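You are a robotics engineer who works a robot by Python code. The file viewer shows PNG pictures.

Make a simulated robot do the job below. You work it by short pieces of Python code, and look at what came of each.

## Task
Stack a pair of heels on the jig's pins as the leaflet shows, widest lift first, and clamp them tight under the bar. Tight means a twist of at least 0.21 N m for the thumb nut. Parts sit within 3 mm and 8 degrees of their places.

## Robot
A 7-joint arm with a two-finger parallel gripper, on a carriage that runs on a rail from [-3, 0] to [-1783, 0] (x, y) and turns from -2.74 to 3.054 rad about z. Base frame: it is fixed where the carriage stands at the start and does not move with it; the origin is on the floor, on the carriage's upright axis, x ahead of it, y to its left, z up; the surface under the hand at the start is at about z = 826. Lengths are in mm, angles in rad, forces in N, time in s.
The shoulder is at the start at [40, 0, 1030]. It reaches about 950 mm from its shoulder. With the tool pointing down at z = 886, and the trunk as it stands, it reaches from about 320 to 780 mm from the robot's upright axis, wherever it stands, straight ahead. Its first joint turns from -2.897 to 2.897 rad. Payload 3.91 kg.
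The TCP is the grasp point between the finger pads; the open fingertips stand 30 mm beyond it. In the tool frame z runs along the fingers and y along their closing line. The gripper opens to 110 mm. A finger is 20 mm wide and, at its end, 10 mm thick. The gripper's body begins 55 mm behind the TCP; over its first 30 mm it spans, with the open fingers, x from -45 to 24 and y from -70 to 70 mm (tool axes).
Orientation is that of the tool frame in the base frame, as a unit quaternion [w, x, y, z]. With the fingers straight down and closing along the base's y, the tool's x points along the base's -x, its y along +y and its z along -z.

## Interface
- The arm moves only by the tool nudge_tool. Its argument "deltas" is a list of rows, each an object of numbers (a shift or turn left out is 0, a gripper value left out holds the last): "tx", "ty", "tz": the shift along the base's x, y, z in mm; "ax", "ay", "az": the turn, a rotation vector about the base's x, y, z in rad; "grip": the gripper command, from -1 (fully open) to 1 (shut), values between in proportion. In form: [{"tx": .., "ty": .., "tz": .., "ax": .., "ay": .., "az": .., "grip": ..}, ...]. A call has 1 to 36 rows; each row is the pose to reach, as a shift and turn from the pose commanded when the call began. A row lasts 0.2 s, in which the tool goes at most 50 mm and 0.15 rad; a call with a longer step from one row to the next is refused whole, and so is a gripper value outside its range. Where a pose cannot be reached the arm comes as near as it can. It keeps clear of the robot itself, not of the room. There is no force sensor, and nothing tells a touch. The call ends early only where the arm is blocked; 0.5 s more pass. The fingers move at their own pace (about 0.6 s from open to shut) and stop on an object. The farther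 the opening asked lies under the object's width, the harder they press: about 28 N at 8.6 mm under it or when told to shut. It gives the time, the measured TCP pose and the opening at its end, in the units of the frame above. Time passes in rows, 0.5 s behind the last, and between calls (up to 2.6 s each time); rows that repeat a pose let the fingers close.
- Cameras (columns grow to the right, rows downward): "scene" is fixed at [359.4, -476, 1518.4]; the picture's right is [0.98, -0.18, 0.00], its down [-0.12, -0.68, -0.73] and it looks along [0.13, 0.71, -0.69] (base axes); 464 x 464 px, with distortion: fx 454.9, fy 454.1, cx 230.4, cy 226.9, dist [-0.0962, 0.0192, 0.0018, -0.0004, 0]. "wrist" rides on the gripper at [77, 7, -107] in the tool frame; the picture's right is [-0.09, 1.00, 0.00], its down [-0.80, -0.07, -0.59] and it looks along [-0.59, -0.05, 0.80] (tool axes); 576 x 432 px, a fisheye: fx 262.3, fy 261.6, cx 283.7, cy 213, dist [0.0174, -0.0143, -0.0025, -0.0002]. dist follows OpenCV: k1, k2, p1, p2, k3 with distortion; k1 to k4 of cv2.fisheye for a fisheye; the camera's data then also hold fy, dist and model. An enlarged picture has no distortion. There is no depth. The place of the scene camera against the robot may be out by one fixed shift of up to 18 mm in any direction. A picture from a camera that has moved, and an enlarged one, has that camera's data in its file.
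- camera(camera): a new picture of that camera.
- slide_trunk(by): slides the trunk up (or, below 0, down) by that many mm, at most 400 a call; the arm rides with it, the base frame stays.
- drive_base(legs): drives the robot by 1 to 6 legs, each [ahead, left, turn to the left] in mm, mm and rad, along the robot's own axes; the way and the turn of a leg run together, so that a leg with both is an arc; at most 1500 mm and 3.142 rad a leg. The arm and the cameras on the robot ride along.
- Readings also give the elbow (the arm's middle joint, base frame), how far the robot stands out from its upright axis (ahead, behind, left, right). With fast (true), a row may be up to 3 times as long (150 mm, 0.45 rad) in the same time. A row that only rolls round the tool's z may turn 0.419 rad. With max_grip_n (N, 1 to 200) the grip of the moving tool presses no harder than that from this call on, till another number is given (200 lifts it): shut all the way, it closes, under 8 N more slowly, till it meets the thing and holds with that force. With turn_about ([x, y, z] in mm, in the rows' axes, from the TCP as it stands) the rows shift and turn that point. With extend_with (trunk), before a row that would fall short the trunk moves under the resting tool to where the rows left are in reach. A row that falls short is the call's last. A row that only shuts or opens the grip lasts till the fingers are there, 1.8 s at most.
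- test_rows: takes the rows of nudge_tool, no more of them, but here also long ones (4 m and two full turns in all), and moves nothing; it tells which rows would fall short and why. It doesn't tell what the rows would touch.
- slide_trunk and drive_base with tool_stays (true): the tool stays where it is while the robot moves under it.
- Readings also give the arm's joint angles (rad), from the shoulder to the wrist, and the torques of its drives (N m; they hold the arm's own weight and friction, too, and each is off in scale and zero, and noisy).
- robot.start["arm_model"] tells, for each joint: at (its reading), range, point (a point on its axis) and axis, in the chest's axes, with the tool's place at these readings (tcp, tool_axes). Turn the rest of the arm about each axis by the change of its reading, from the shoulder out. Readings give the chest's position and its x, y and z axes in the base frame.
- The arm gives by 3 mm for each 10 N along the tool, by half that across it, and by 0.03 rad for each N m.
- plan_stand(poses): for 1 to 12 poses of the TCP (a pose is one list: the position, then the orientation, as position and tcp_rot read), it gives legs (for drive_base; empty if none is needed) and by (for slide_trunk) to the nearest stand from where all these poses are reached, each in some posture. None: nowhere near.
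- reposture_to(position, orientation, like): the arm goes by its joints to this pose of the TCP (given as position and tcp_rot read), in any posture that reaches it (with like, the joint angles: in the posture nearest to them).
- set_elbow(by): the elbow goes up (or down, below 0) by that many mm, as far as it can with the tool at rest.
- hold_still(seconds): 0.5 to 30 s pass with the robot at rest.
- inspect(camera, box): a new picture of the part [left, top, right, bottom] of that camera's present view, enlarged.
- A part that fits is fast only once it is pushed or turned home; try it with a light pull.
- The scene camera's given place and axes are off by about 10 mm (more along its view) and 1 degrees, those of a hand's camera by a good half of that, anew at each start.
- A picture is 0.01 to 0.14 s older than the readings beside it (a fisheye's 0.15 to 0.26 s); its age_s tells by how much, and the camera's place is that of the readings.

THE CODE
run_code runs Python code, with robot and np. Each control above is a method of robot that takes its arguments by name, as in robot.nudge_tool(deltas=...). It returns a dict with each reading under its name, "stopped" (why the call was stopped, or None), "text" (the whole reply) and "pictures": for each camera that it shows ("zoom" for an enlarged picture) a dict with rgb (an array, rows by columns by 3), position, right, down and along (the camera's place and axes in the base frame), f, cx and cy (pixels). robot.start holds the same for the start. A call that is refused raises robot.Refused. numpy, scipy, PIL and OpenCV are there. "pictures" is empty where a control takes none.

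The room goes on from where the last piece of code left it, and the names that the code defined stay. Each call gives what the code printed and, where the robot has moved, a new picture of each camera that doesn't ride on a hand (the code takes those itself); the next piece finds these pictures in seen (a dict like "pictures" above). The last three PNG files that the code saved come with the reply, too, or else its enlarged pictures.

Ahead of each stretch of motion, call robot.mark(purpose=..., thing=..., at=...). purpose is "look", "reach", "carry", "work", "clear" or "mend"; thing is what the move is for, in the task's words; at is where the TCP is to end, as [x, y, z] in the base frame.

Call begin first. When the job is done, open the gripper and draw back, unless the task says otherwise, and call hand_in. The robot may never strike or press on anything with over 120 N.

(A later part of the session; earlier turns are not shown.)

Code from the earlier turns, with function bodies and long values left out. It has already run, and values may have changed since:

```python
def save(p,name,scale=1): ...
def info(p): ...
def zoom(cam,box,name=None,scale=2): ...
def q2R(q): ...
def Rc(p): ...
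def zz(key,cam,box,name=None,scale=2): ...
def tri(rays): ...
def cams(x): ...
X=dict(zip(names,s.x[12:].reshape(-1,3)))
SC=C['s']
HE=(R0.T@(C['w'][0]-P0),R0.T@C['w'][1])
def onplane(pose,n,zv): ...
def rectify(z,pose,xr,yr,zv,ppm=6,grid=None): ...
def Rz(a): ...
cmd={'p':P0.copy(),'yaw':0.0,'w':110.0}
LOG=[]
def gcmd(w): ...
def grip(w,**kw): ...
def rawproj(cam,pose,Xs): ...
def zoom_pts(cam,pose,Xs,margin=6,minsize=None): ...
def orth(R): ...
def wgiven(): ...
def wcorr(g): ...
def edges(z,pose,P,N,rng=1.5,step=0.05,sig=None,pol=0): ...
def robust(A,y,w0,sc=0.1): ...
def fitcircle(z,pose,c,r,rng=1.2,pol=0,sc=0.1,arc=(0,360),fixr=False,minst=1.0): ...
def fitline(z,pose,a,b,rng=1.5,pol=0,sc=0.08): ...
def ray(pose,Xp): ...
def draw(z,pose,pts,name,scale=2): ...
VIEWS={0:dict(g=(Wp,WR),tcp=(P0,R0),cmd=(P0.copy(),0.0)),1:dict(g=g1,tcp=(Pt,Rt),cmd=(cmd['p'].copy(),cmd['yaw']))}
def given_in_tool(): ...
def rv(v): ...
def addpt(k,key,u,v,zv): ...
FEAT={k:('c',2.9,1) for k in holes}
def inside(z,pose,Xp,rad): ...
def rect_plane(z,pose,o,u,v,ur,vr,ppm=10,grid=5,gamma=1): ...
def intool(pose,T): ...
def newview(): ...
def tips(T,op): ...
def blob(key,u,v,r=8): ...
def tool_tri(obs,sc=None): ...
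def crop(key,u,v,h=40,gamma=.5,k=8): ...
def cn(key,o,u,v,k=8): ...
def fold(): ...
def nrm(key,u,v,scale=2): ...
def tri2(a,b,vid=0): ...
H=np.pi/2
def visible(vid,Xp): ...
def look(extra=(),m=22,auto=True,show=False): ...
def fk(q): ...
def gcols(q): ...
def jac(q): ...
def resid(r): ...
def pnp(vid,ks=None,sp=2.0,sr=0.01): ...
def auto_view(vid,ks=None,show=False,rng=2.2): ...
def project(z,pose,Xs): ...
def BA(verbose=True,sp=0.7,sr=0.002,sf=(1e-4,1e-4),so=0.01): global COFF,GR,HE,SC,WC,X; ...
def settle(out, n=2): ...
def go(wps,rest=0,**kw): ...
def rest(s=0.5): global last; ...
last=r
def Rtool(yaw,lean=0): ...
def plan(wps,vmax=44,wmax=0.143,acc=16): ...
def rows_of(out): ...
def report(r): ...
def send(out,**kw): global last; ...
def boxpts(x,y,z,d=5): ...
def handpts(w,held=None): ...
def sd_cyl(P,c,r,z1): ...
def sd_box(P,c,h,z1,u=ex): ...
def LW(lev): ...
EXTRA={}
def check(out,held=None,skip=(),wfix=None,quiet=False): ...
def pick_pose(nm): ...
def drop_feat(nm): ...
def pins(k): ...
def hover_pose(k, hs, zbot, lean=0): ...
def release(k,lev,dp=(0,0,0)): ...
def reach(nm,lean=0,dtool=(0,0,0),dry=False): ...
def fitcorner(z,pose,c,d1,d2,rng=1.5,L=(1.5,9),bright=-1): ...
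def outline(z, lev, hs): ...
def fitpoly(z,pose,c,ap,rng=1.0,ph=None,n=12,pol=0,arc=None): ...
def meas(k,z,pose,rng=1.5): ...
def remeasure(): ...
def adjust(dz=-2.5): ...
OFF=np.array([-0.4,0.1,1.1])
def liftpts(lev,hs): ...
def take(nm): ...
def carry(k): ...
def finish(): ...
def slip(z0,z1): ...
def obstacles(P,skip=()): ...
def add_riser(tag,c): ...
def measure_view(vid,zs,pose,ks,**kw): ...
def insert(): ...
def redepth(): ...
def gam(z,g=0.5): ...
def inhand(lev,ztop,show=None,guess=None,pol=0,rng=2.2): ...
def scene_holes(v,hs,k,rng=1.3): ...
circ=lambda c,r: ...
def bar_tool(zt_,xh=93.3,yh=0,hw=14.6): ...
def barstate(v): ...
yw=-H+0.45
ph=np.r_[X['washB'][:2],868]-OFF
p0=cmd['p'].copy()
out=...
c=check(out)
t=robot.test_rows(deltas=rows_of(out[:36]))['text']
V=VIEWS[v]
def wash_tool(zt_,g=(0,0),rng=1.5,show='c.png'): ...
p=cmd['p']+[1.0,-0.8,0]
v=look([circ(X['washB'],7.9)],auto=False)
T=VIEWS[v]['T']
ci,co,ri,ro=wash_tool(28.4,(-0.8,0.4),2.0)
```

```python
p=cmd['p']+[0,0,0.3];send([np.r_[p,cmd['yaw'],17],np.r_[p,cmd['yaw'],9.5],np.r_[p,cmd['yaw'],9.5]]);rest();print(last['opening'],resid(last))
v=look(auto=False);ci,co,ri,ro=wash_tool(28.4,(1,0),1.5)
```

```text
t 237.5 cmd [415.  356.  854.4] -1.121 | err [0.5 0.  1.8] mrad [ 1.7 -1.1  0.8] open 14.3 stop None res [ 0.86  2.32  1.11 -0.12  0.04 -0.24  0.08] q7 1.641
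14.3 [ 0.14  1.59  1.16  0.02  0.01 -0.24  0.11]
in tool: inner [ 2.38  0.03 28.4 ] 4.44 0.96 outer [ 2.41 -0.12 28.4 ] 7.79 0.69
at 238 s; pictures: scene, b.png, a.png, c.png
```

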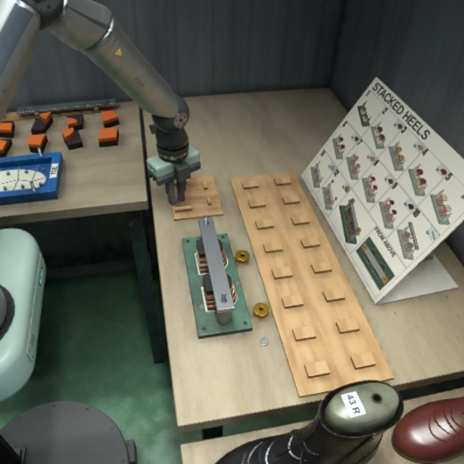

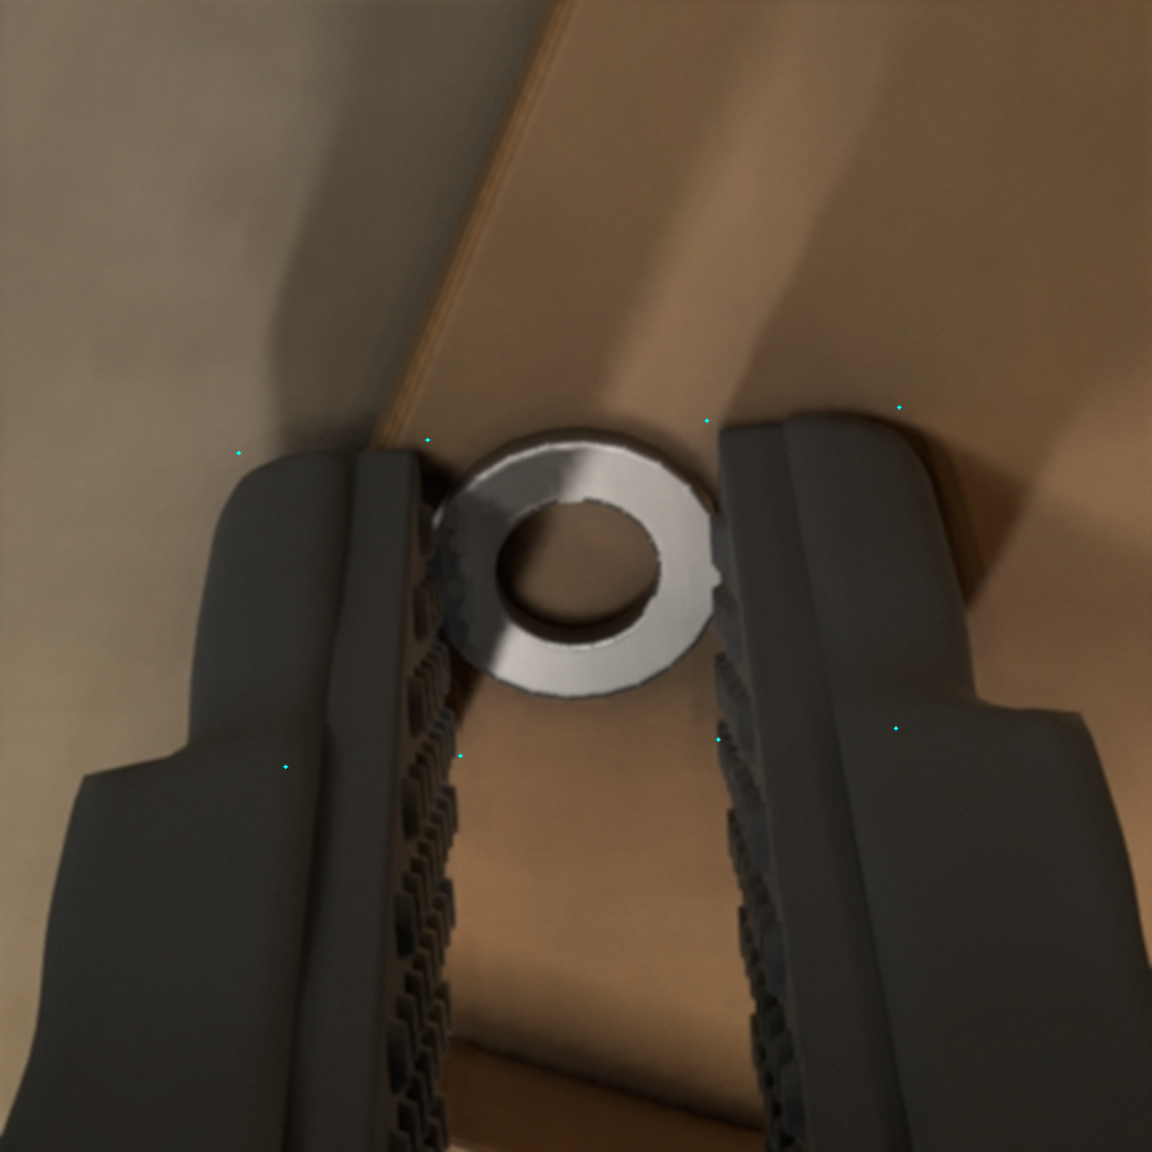

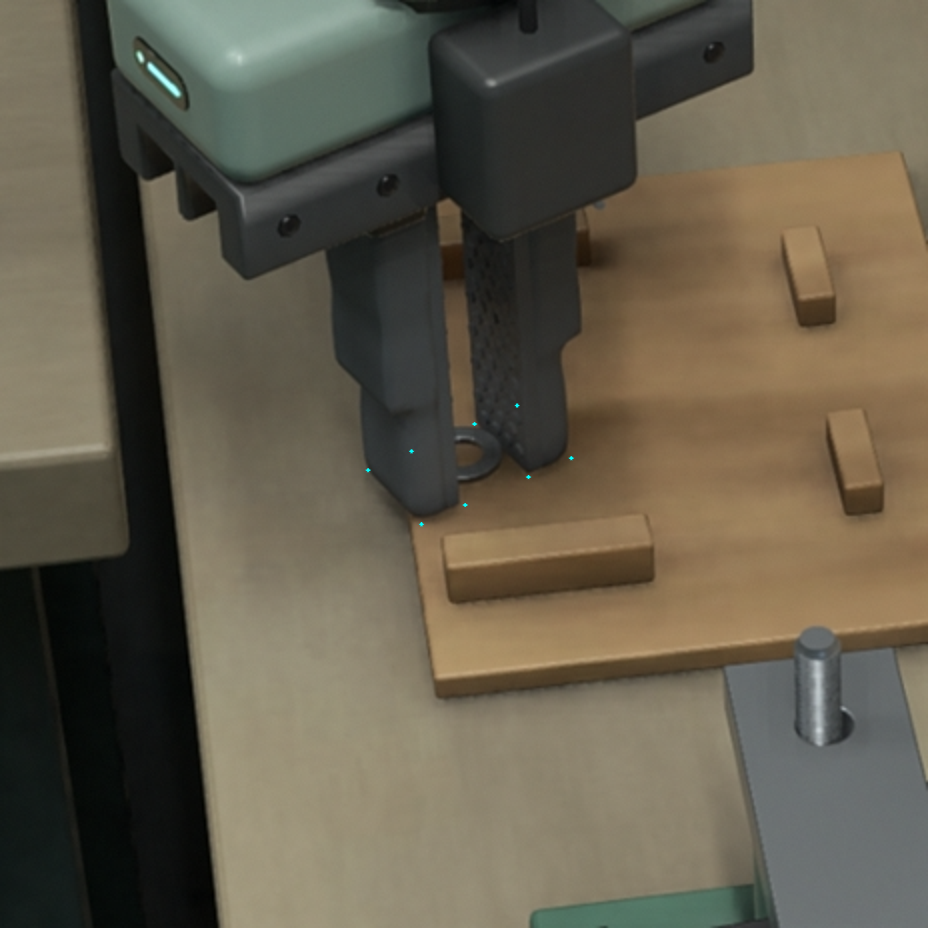

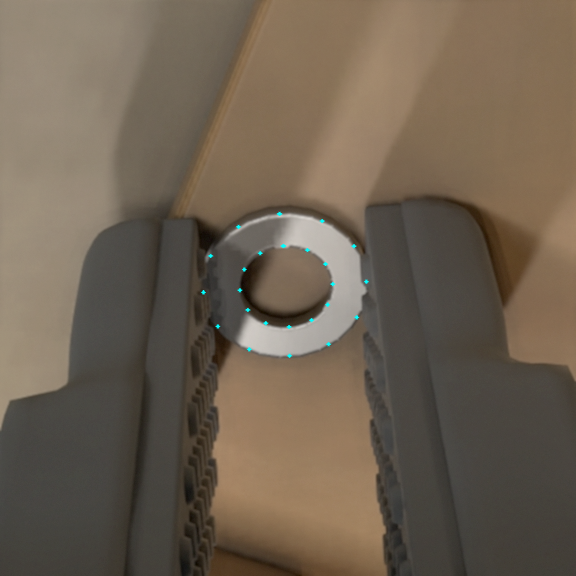

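```python
hw_=np.array([2.4,0,28.4]);ph=X['studF']-Rtool(-H)@hw_;ph[2]=944.5;p0=cmd['p'].copy();print(ph)
out=plan([dict(p=[p0[0],p0[1],900],r=30,v=24),dict(p=[445,255,955],r=45,yaw=-H+.1),dict(p=ph+[-1,3,8],yaw=-H,r=6,v=24),dict(p=ph,v=6)])
c=check(out,circ(hw_+[0,0,1.6],8),wfix=15);print(np.round(out,1));assert c>2
robot.mark(purpose='carry',thing='washer, onto the far stud',at=[ph[0],ph[1],921.5]);send(out);rest();v=look([X['studF']]);T=VIEWS[v]['T']
ci,co,ri,ro=wash_tool(28.4,(2.4,0),1.0)
def held_vs(v,h,k,r):
    T=VIEWS[v]['T'];pw=VIEWS[v]['pose'];a=T[0]+T[1]@h;z=gam(VIEWS[v]['zs']);b,r_,q=fitcircle(z,SC,a,r,1.5);b,r_,q=fitcircle(z,SC,b,r_,.6);draw(z,SC,np.vstack([circ(b,r_),X[k]]),'a.png')
    t,e=tri([(pw[0],a-pw[0]),(SC[0],b-SC[0])]);print('wrist',a-X[k],'scene',b-X[k],round(r_,2),round(q,2),'tri',t-X[k],np.round(e,2),'tri in tool',(t-T[0])@T[1]);return a,b,t
a,b,t=held_vs(v,ci,'studF',4.3)
```

```text
[461.9  197.42 944.5 ]
rows 9 clear [('studF', (5.4, 8)), ('rib1', (12.9, 0)), ('bar', (23.1, 8)), ('postF', (33.2, 8))]
[[415.  356.  865.3  -1.1   9.5   0. ]
 [415.9 352.9 889.1  -1.1   9.5   0. ]
 [422.7 330.1 914.1  -1.2   9.5   0. ]
 [433.2 294.9 933.3  -1.3   9.5   0. ]
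 [442.9 261.8 948.2  -1.4   9.5   0. ]
 [450.9 234.6 953.7  -1.5   9.5   0. ]
 [457.2 212.9 953.1  -1.5   9.5   0. ]
 [461.1 199.8 949.6  -1.6   9.5   0. ]
 [461.9 197.4 944.5  -1.6   9.5   0. ]]
t 240.2 cmd [461.9  197.42 944.5 ] -1.571 | err [-2.2  -0.22  2.7 ] mrad [-1.4 -1.4  2.8] open 14.3 stop None res [-0.56  0.25  0.78 -0.19 -0.05 -0.06  0.16] q7 1.724
view 74 n 22 rms 0.66 T [459.97 197.35 946.17] T-cmd [-1.93 -0.07  1.67] mrad [-3.52  0.52  4.65] sd [0.15 0.12 0.21] T-cam [ 1.06  0.96 -0.5 ]
in tool: inner [ 2.86  0.04 28.4 ] 4.11 0.81 outer [ 2.21 -0.09 28.4 ] 7.9 0.6
wrist [-1.91  0.29  6.67] scene [-2.19 -1.26  6.67] 4.26 0.85 tri [-1.99 -0.23  5.75] [0.06 0.06] tri in tool [ 2.34 -0.03 29.32]
at 241 s; pictures: scene, b.png, c.png, a.png
```

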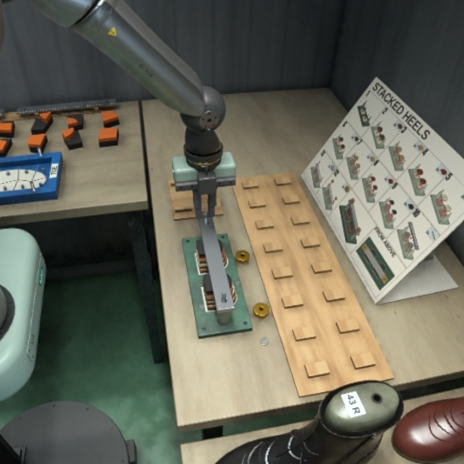

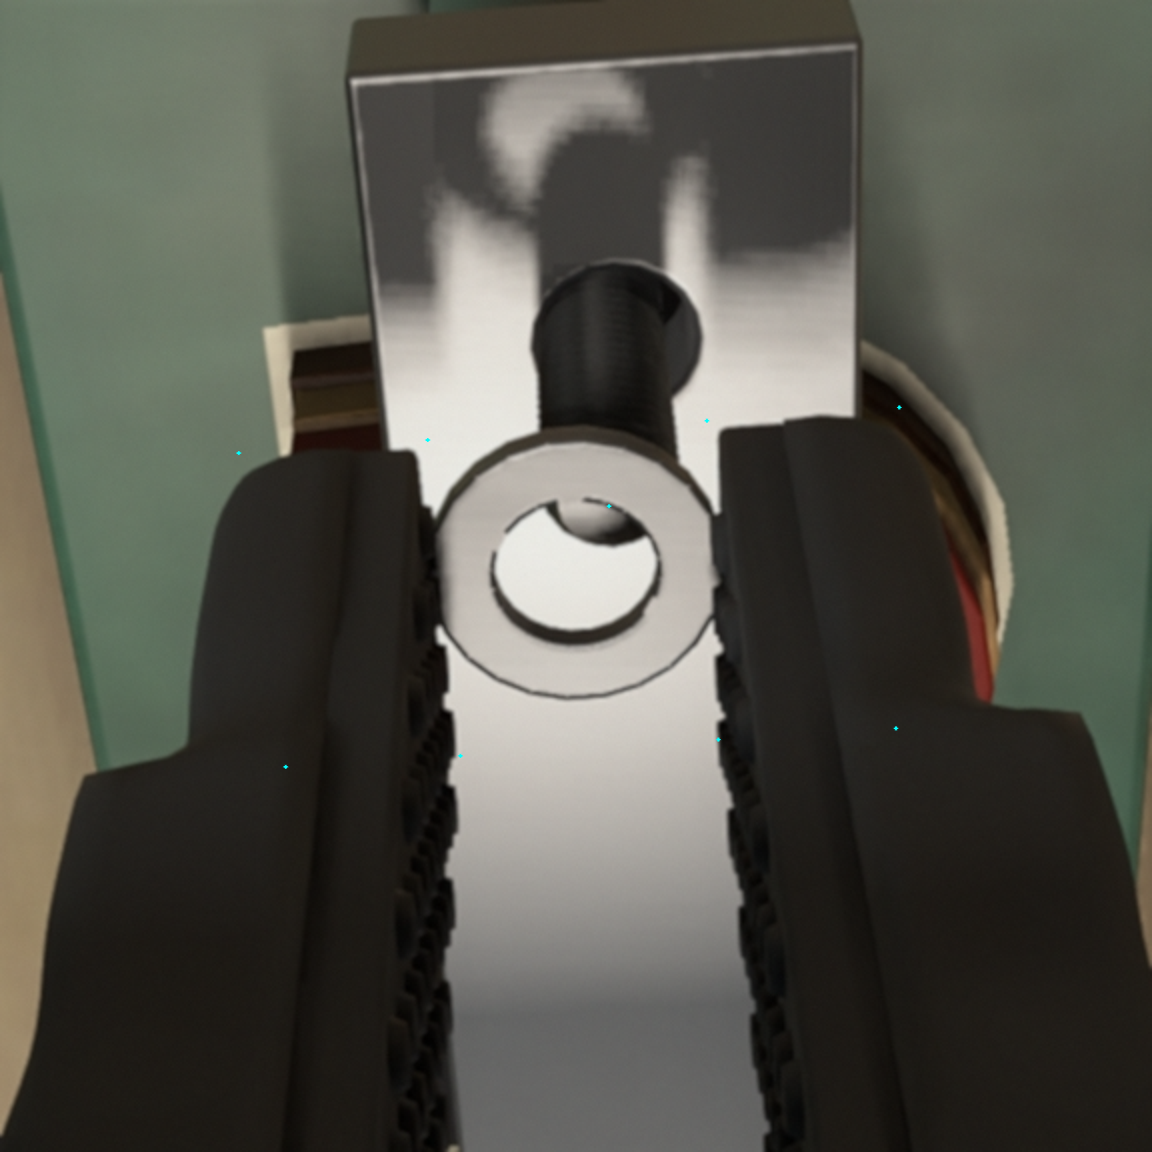

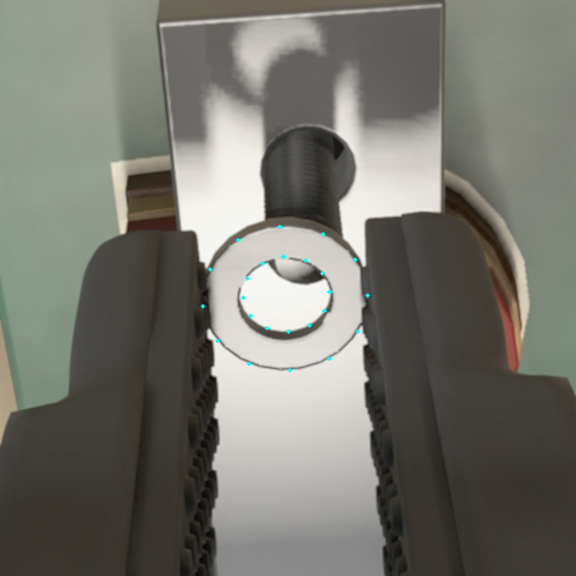

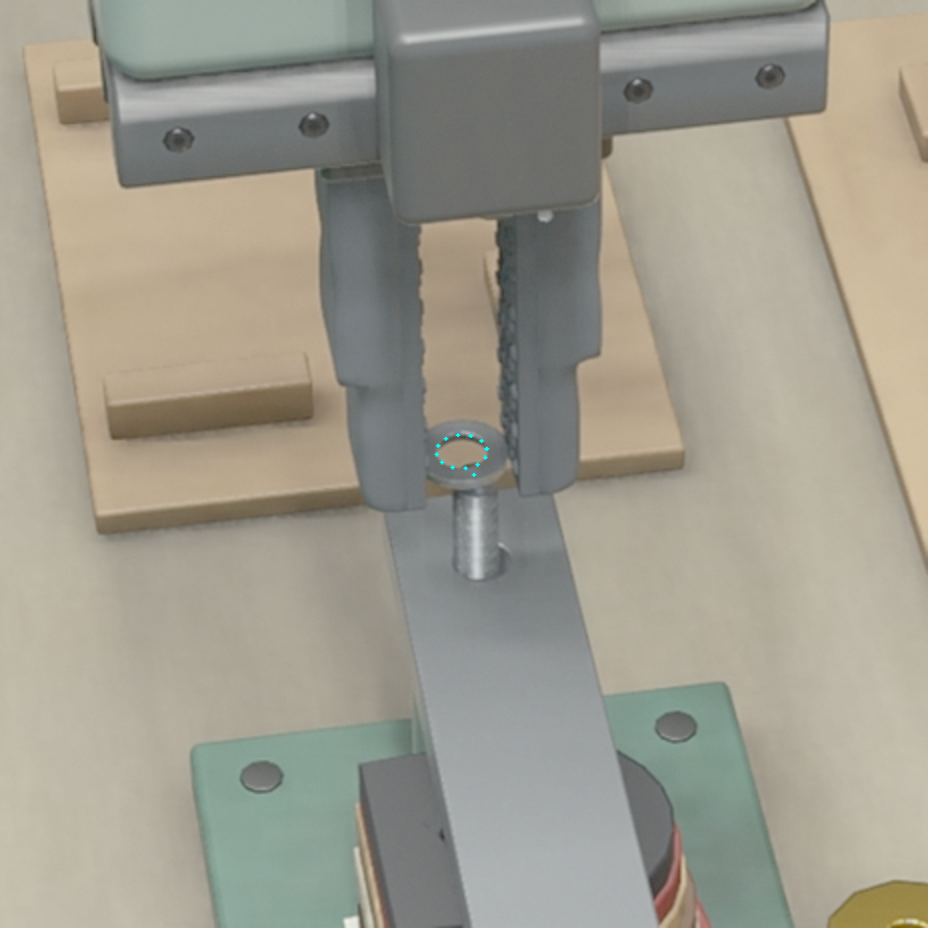

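```python
hw_=np.array([2.3,-0.05,28.6])
p=cmd['p']+[1.8,0.2,-2.6];go([dict(p=p,v=3)]);rest();v=look([X['studF']]);T=VIEWS[v]['T'];a,b,t=held_vs(v,hw_,'studF',4.3)
```

```text
t 241.3 cmd [463.7  197.62 941.9 ] -1.571 | err [-0.3  -0.22  0.7 ] mrad [-1.4 -1.4  5.7] open 14.3 stop None res [ 0.75 -0.74  0.94 -0.51  0.05  0.   -0.02] q7 1.721
view 75 n 20 rms 0.3 T [461.98 197.4  942.65] T-cmd [-1.71 -0.22  0.75] mrad [ 0.17 -2.29  6.2 ] sd [0.22 0.25 0.25] T-cam [ 0.36 -2.08  0.28]
wrist [ 0.09 -0.12  2.96] scene [ 0.2  -0.03  2.96] 4.29 0.83 tri [ 0.14 -0.09  3.02] [0.05 0.05] tri in tool [ 2.33  0.   28.54]
at 242 s; pictures: scene, b.png, a.png
```

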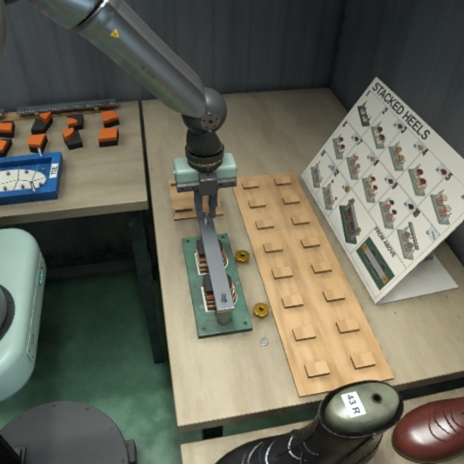

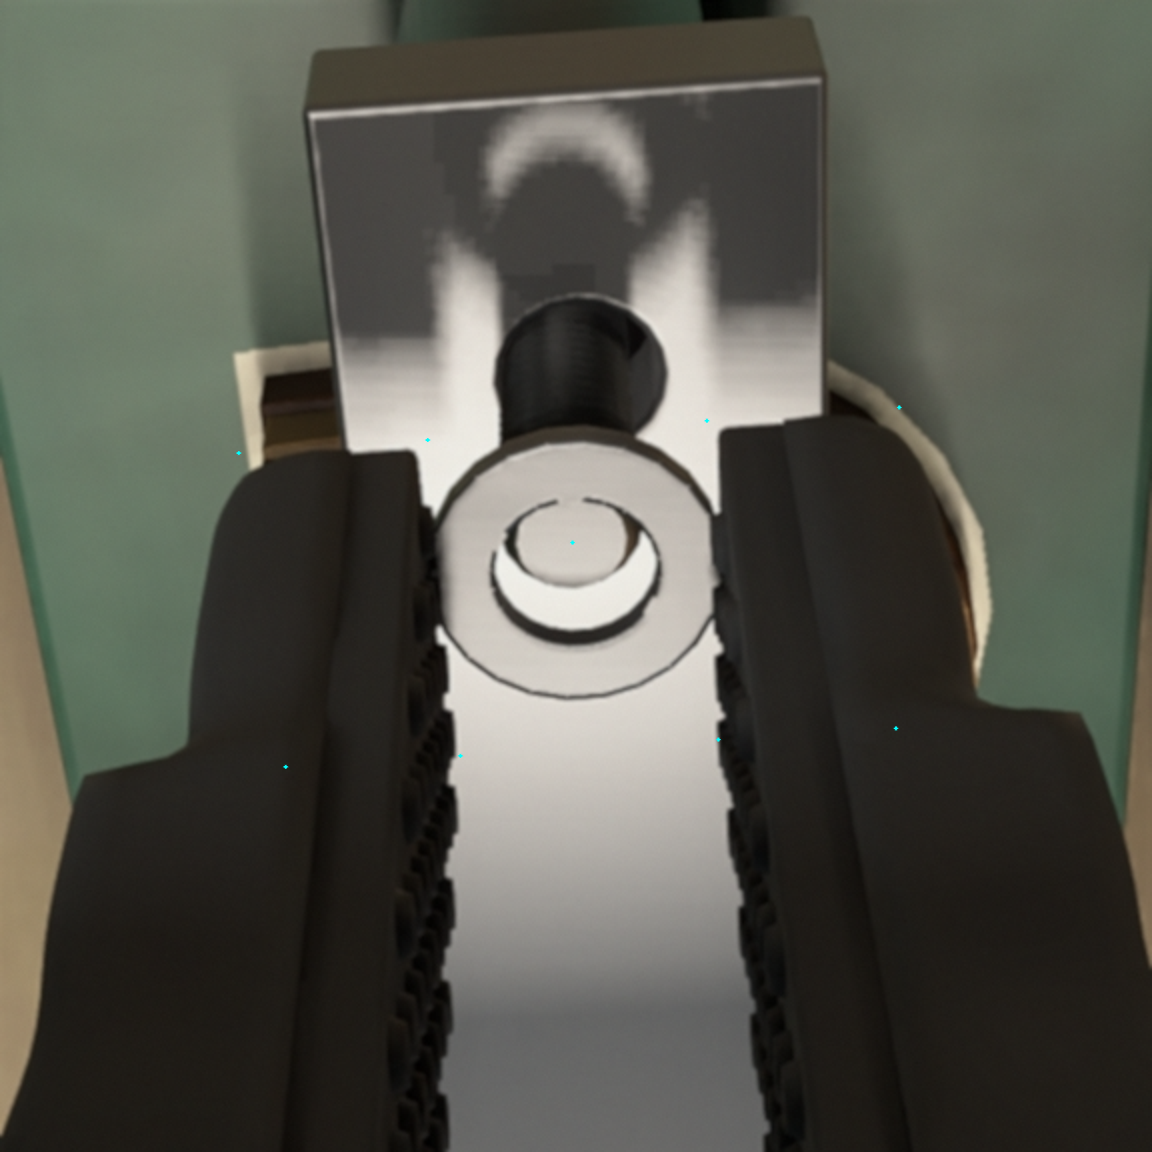

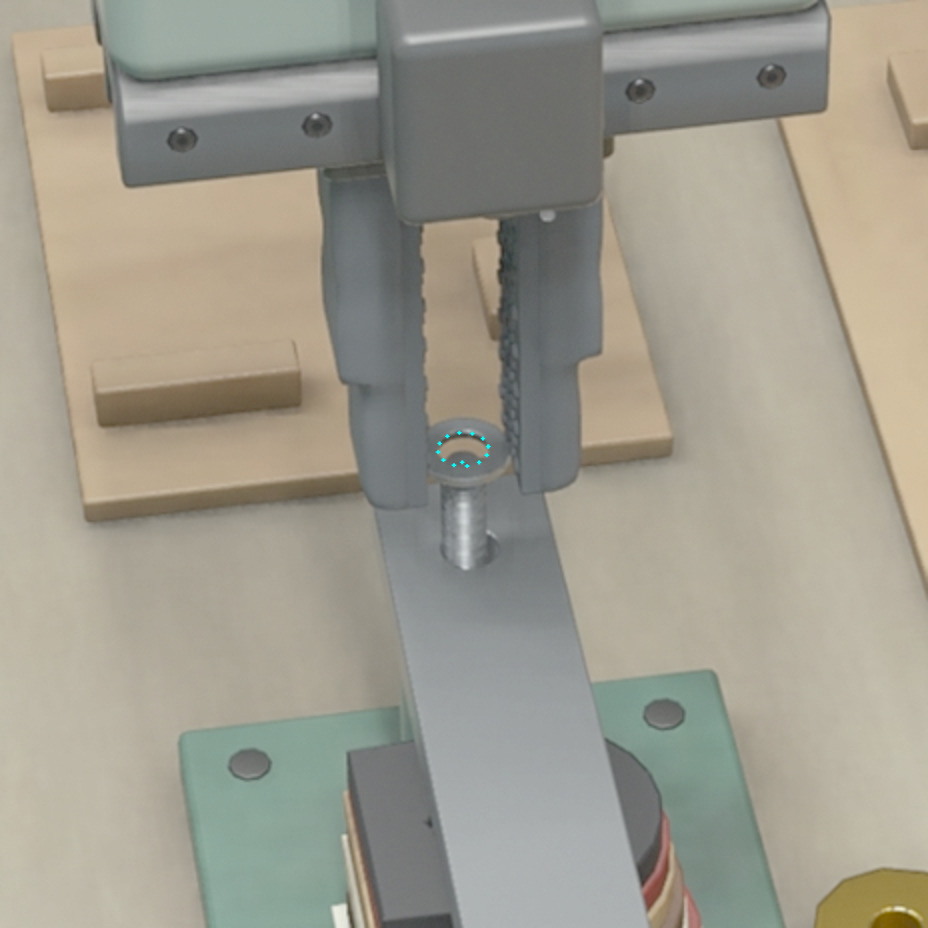

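```python
p=cmd['p']+[-0.15,0.05,0]
go([dict(p=[p[0],p[1],936],v=3),dict(p=[p[0]-0.8,p[1],925],v=7),dict(p=[p[0]-0.9,p[1],921.3],v=3.5)]);rest();v=look([X['studF']]);T=VIEWS[v]['T'];print(resid(last),T[0]+T[1]@hw_-X['studF'])
```

```text
t 243.1 cmd [462.65 197.67 921.3 ] -1.571 | err [-1.15  0.43  0.3 ] mrad [-1.4 -1.4  5.7] open 14.3 stop None res [ 0.65 -0.6   1.38 -0.06  0.05 -0.04  0.03] q7 1.7
view 76 n 15 rms 0.28 T [461.97 197.7  921.78] T-cmd [-0.68  0.03  0.48] mrad [-0.25 -1.82  5.73] sd [0.24 0.28 0.34] T-cam [ 0.33  0.07 -0.13]
[ 0.31 -0.5   0.57 -0.69 -0.01  0.09  0.08] [  0.06   0.17 -17.92]
at 244 s; pictures: scene, b.png, a.png
```

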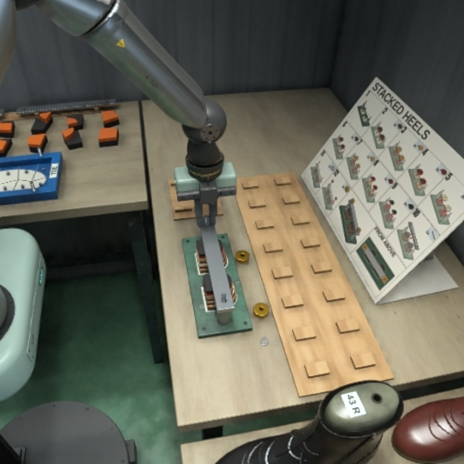

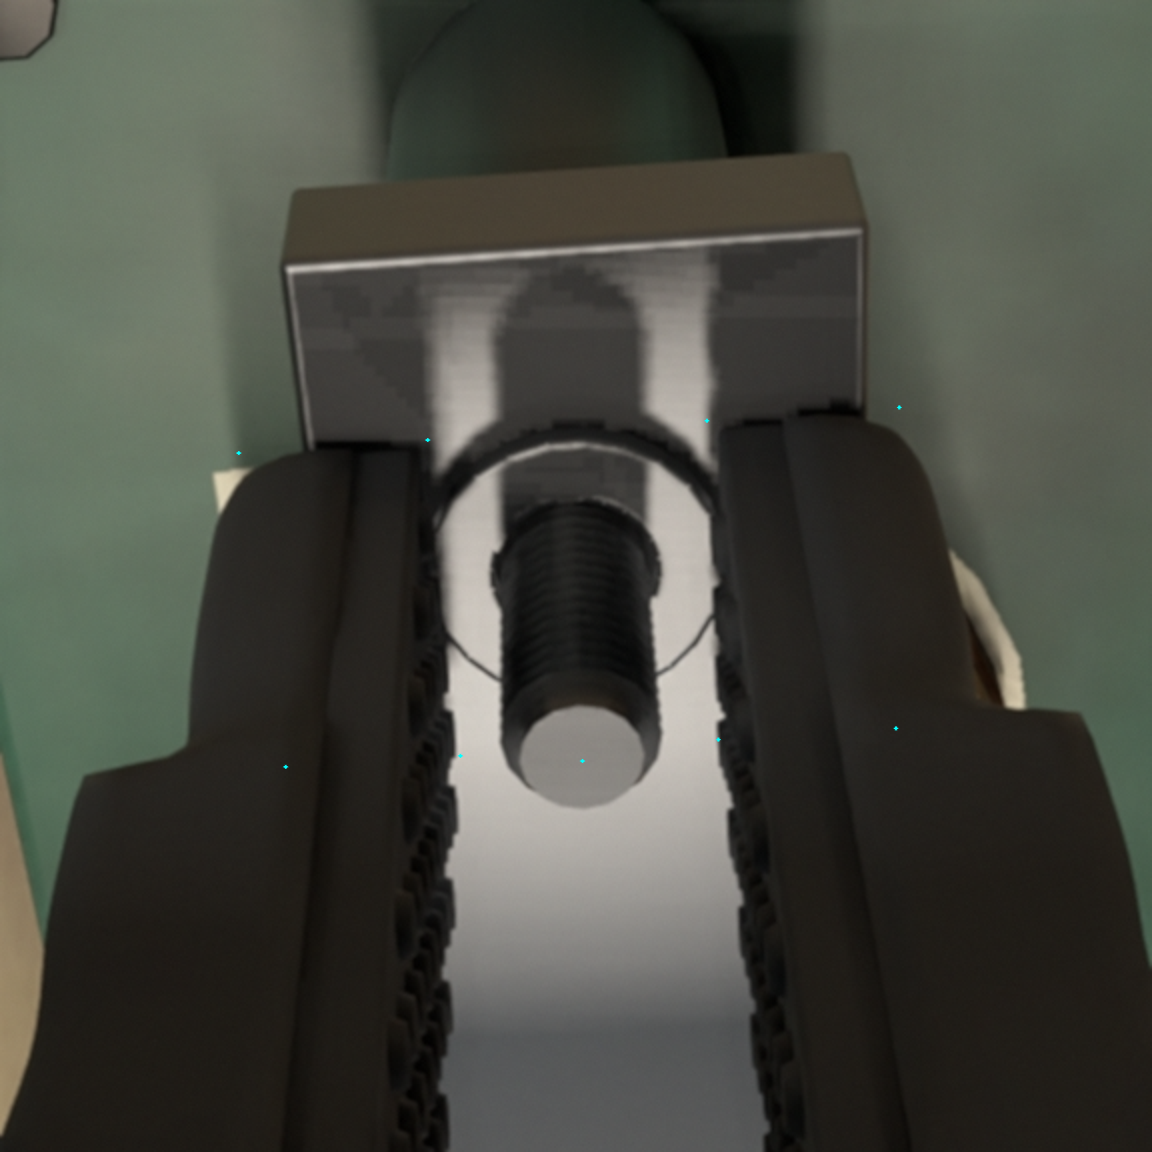

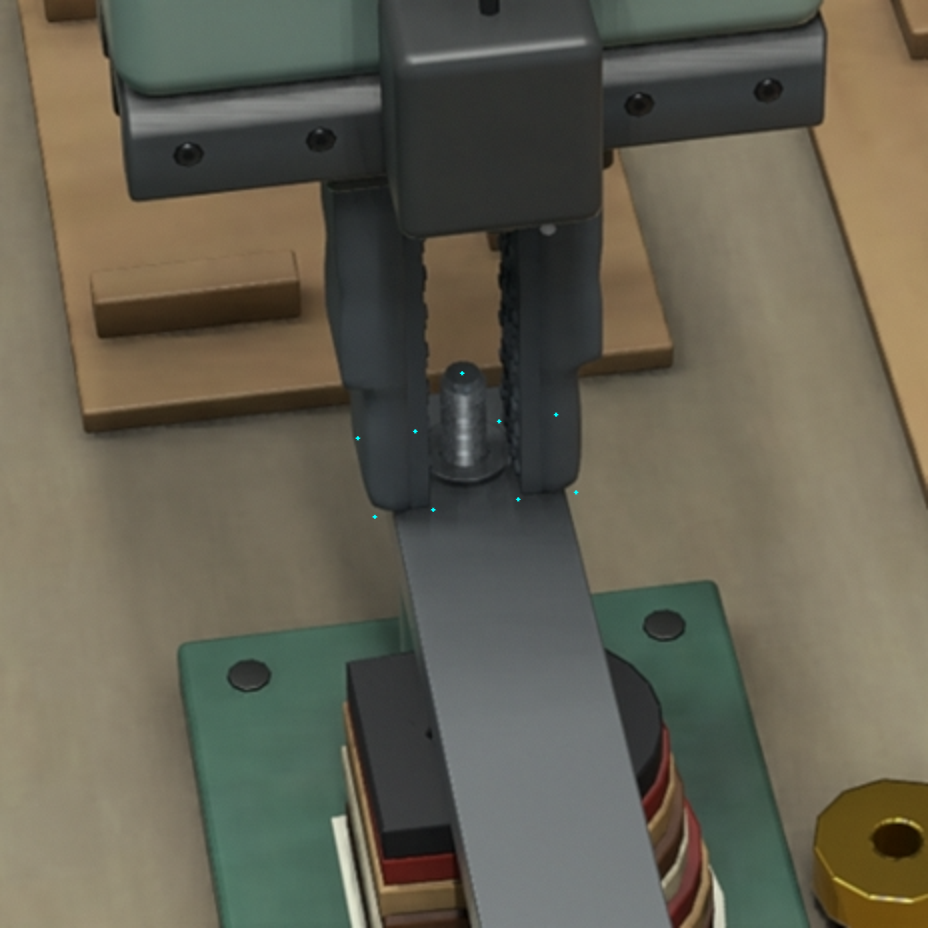

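```python
robot.mark(purpose='clear',thing='washer on the far stud',at=list(cmd['p']));grip(25)
for k in('nutN','nutF'): EXTRA[k]=(lambda k:lambda P:sd_cyl(P,X[k],14.6,834.6))(k)
ph=np.r_[X['washA'][:2],862]-OFF;p0=cmd['p'].copy()
out=plan([dict(p=[p0[0],p0[1],953],r=9,v=20),dict(p=[495,130,953],r=45),dict(p=[ph[0],ph[1],905],r=35),dict(p=ph,v=16)])
c=check(out);print(np.round(out,1));t=robot.test_rows(deltas=rows_of(out[:36]))['text'];print(t)
if c>2 and 'every row' in t:
    robot.mark(purpose='reach',thing='washer for the near stud',at=list(np.r_[X['washA'][:2],850]));send(out);rest();v=look([circ(X['washA'],7.9)]);T=VIEWS[v]['T']
    ci,co,ri,ro=wash_tool(T[0][2]-821.5,((X['washA']-T[0])@T[1])[:2]);print(T[0],T[0]+T[1]@co)
```

```text
t 244.2 cmd [462.65 197.67 921.3 ] -1.571 | err [-1.15  0.43  0.6 ] mrad [-1.4 -1.4 -0. ] open 25.2 stop None res [ 0.1   0.19  0.85 -0.71 -0.01  0.05  0.06] q7 1.707
rows 11 clear [('bar', (3.7, 0)), ('studF', (7.2, 1)), ('postF', (13.8, 0)), ('stackN', (15.8, 6))]
[[462.6 197.7 932.7  -1.6  25.    0. ]
 [464.4 194.1 952.   -1.6  25.    0. ]
 [478.7 164.2 953.   -1.6  25.    0. ]
 [493.9 124.6 949.7  -1.6  25.    0. ]
 [503.5  84.  940.7  -1.6  25.    0. ]
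 [511.   43.4 929.9  -1.6  25.    0. ]
 [518.5   2.8 919.1  -1.6  25.    0. ]
 [525.  -32.4 907.   -1.6  25.    0. ]
 [527.8 -48.  885.4  -1.6  25.    0. ]
 [528.2 -50.  868.1  -1.6  25.    0. ]
 [528.2 -50.  860.9  -1.6  25.    0. ]]
every row is in reach
t 246.8 cmd [528.19 -49.97 860.9 ] -1.571 | err [-1.29  3.37  1.1 ] mrad [-1.4 -1.4 -0. ] open 25.2 stop None res [ 0.35 -0.94  1.04 -0.27  0.08 -0.06  0.05] q7 1.117
view 77 n 4 rms 0.42 T [526.92 -47.53 862.07] T-cmd [-1.27  2.44  1.17] mrad [-3.99  0.88 -2.62] sd [0.2  0.18 0.32] T-cam [ 1.11  1.18 -1.25]
in tool: inner [-2.09  0.89 40.57] 4.53 0.9 outer [-2.11  0.89 40.57] 7.78 1.0
[526.92 -47.53 862.07] [527.76 -49.8  821.51]
at 247 s; pictures: scene, b.png, a.png, c.png
```

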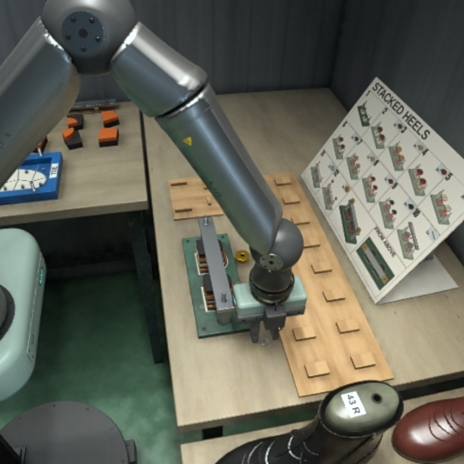

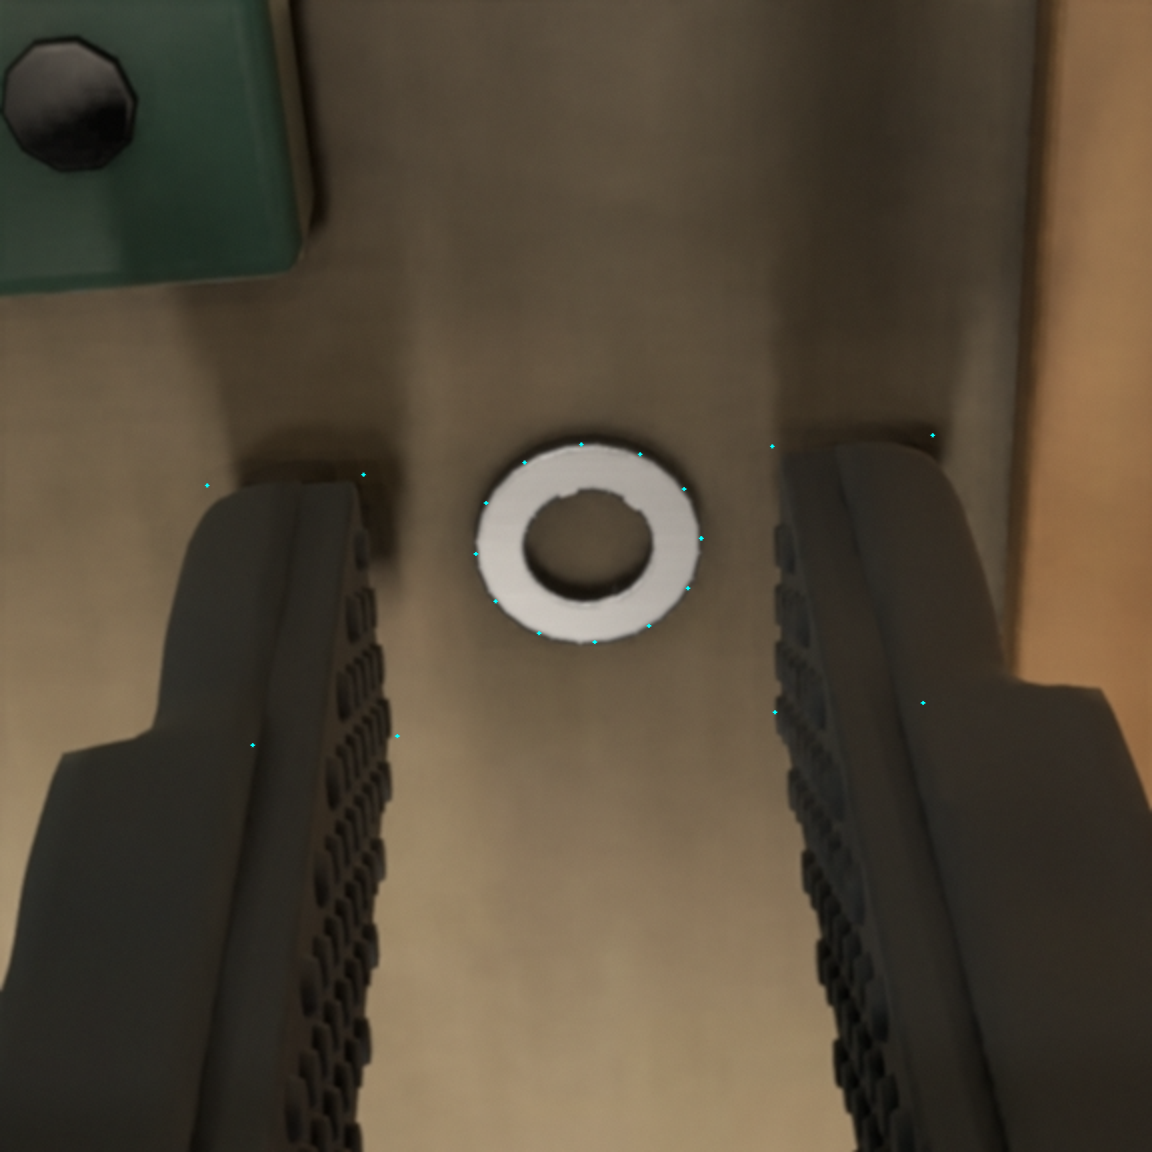

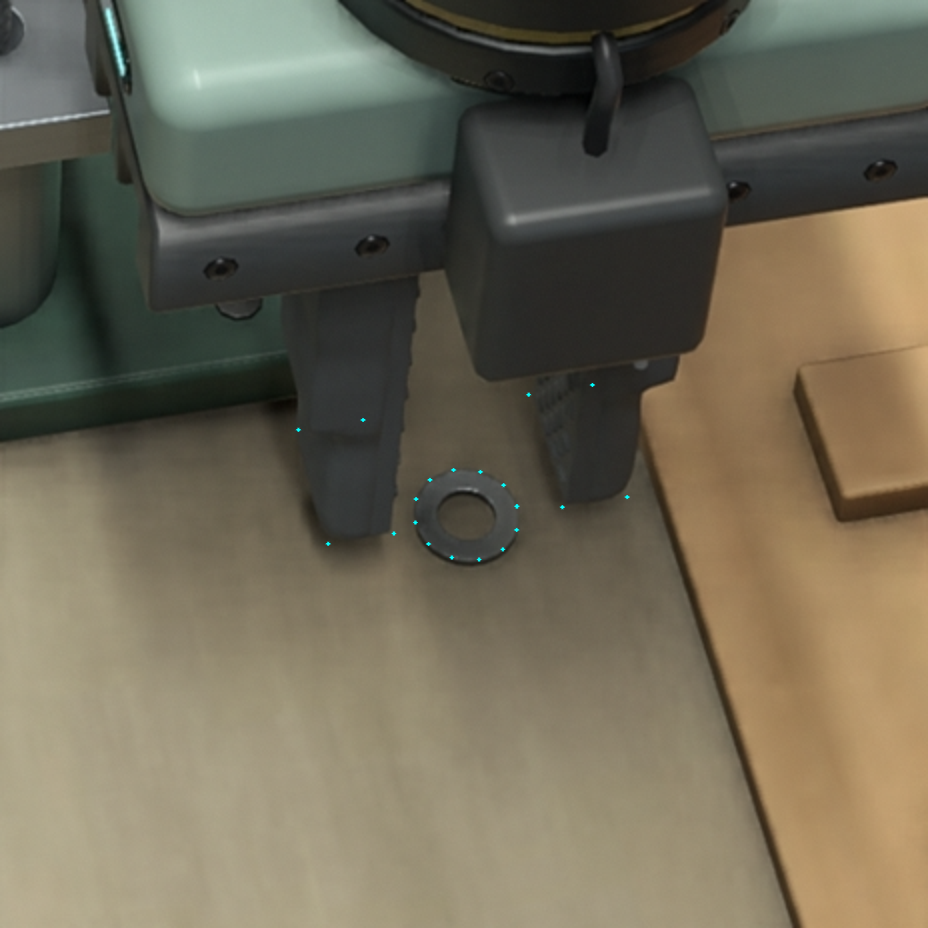

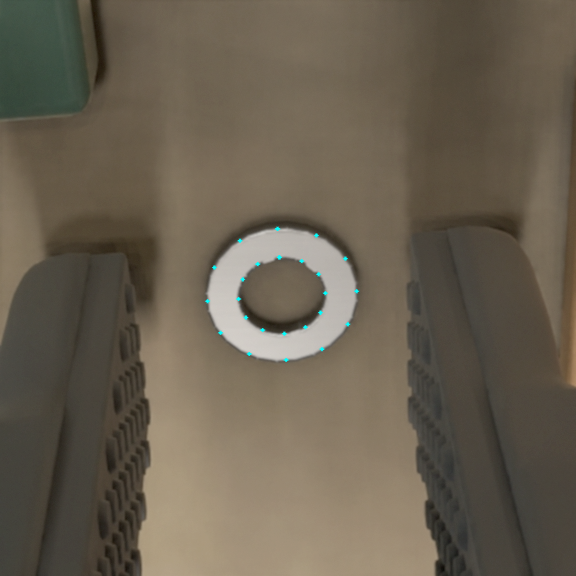

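```python
FEAT.pop('washA',None)
p=cmd['p']+[0.4,-1.0,0];p[2]=848.5
go([dict(p=p+[0,0,3],v=8),dict(p=p,v=3)]);rs=resid(last);rest();rs=(rs+resid(last))/2;print(rs)
v=look(auto=False);ci,co,ri,ro=wash_tool(28.4,(0,0.3),2.0)
if rs[1]>0.4 and abs(co[0])<3:
    p=cmd['p']+[0,0,0.3];send([np.r_[p,cmd['yaw'],17],np.r_[p,cmd['yaw'],9.5],np.r_[p,cmd['yaw'],9.5]]);rest();print(last['opening'],resid(last))
    v=look(auto=False);ci,co,ri,ro=wash_tool(28.4,co[:2]*[1,0],1.5)
```

```text
t 248.1 cmd [528.59 -50.97 848.5 ] -1.571 | err [-0.39  2.77  1.5 ] mrad [-1.4 -1.4 -0. ] open 25.2 stop None res [ 1.3   1.04  0.63 -0.08  0.03 -0.03  0.  ] q7 1.107
[ 0.95  0.92  0.58  0.15 -0.02 -0.04  0.01]
in tool: inner [-0.77  0.07 28.4 ] 4.52 0.9 outer [-0.78  0.07 28.4 ] 7.77 1.0
t 249.8 cmd [528.59 -50.97 848.8 ] -1.571 | err [-0.69  1.47  0.3 ] mrad [ 1.4 -1.4 -0. ] open 14.2 stop None res [ 0.31  1.01  0.94  0.16 -0.02 -0.04  0.07] q7 1.101
14.2 [ 0.94  1.16  0.56  0.17 -0.   -0.03  0.03]
in tool: inner [-0.43 -0.04 28.4 ] 4.53 0.9 outer [-0.43 -0.06 28.4 ] 7.81 0.77
at 250 s; pictures: scene, b.png, a.png, c.png
```

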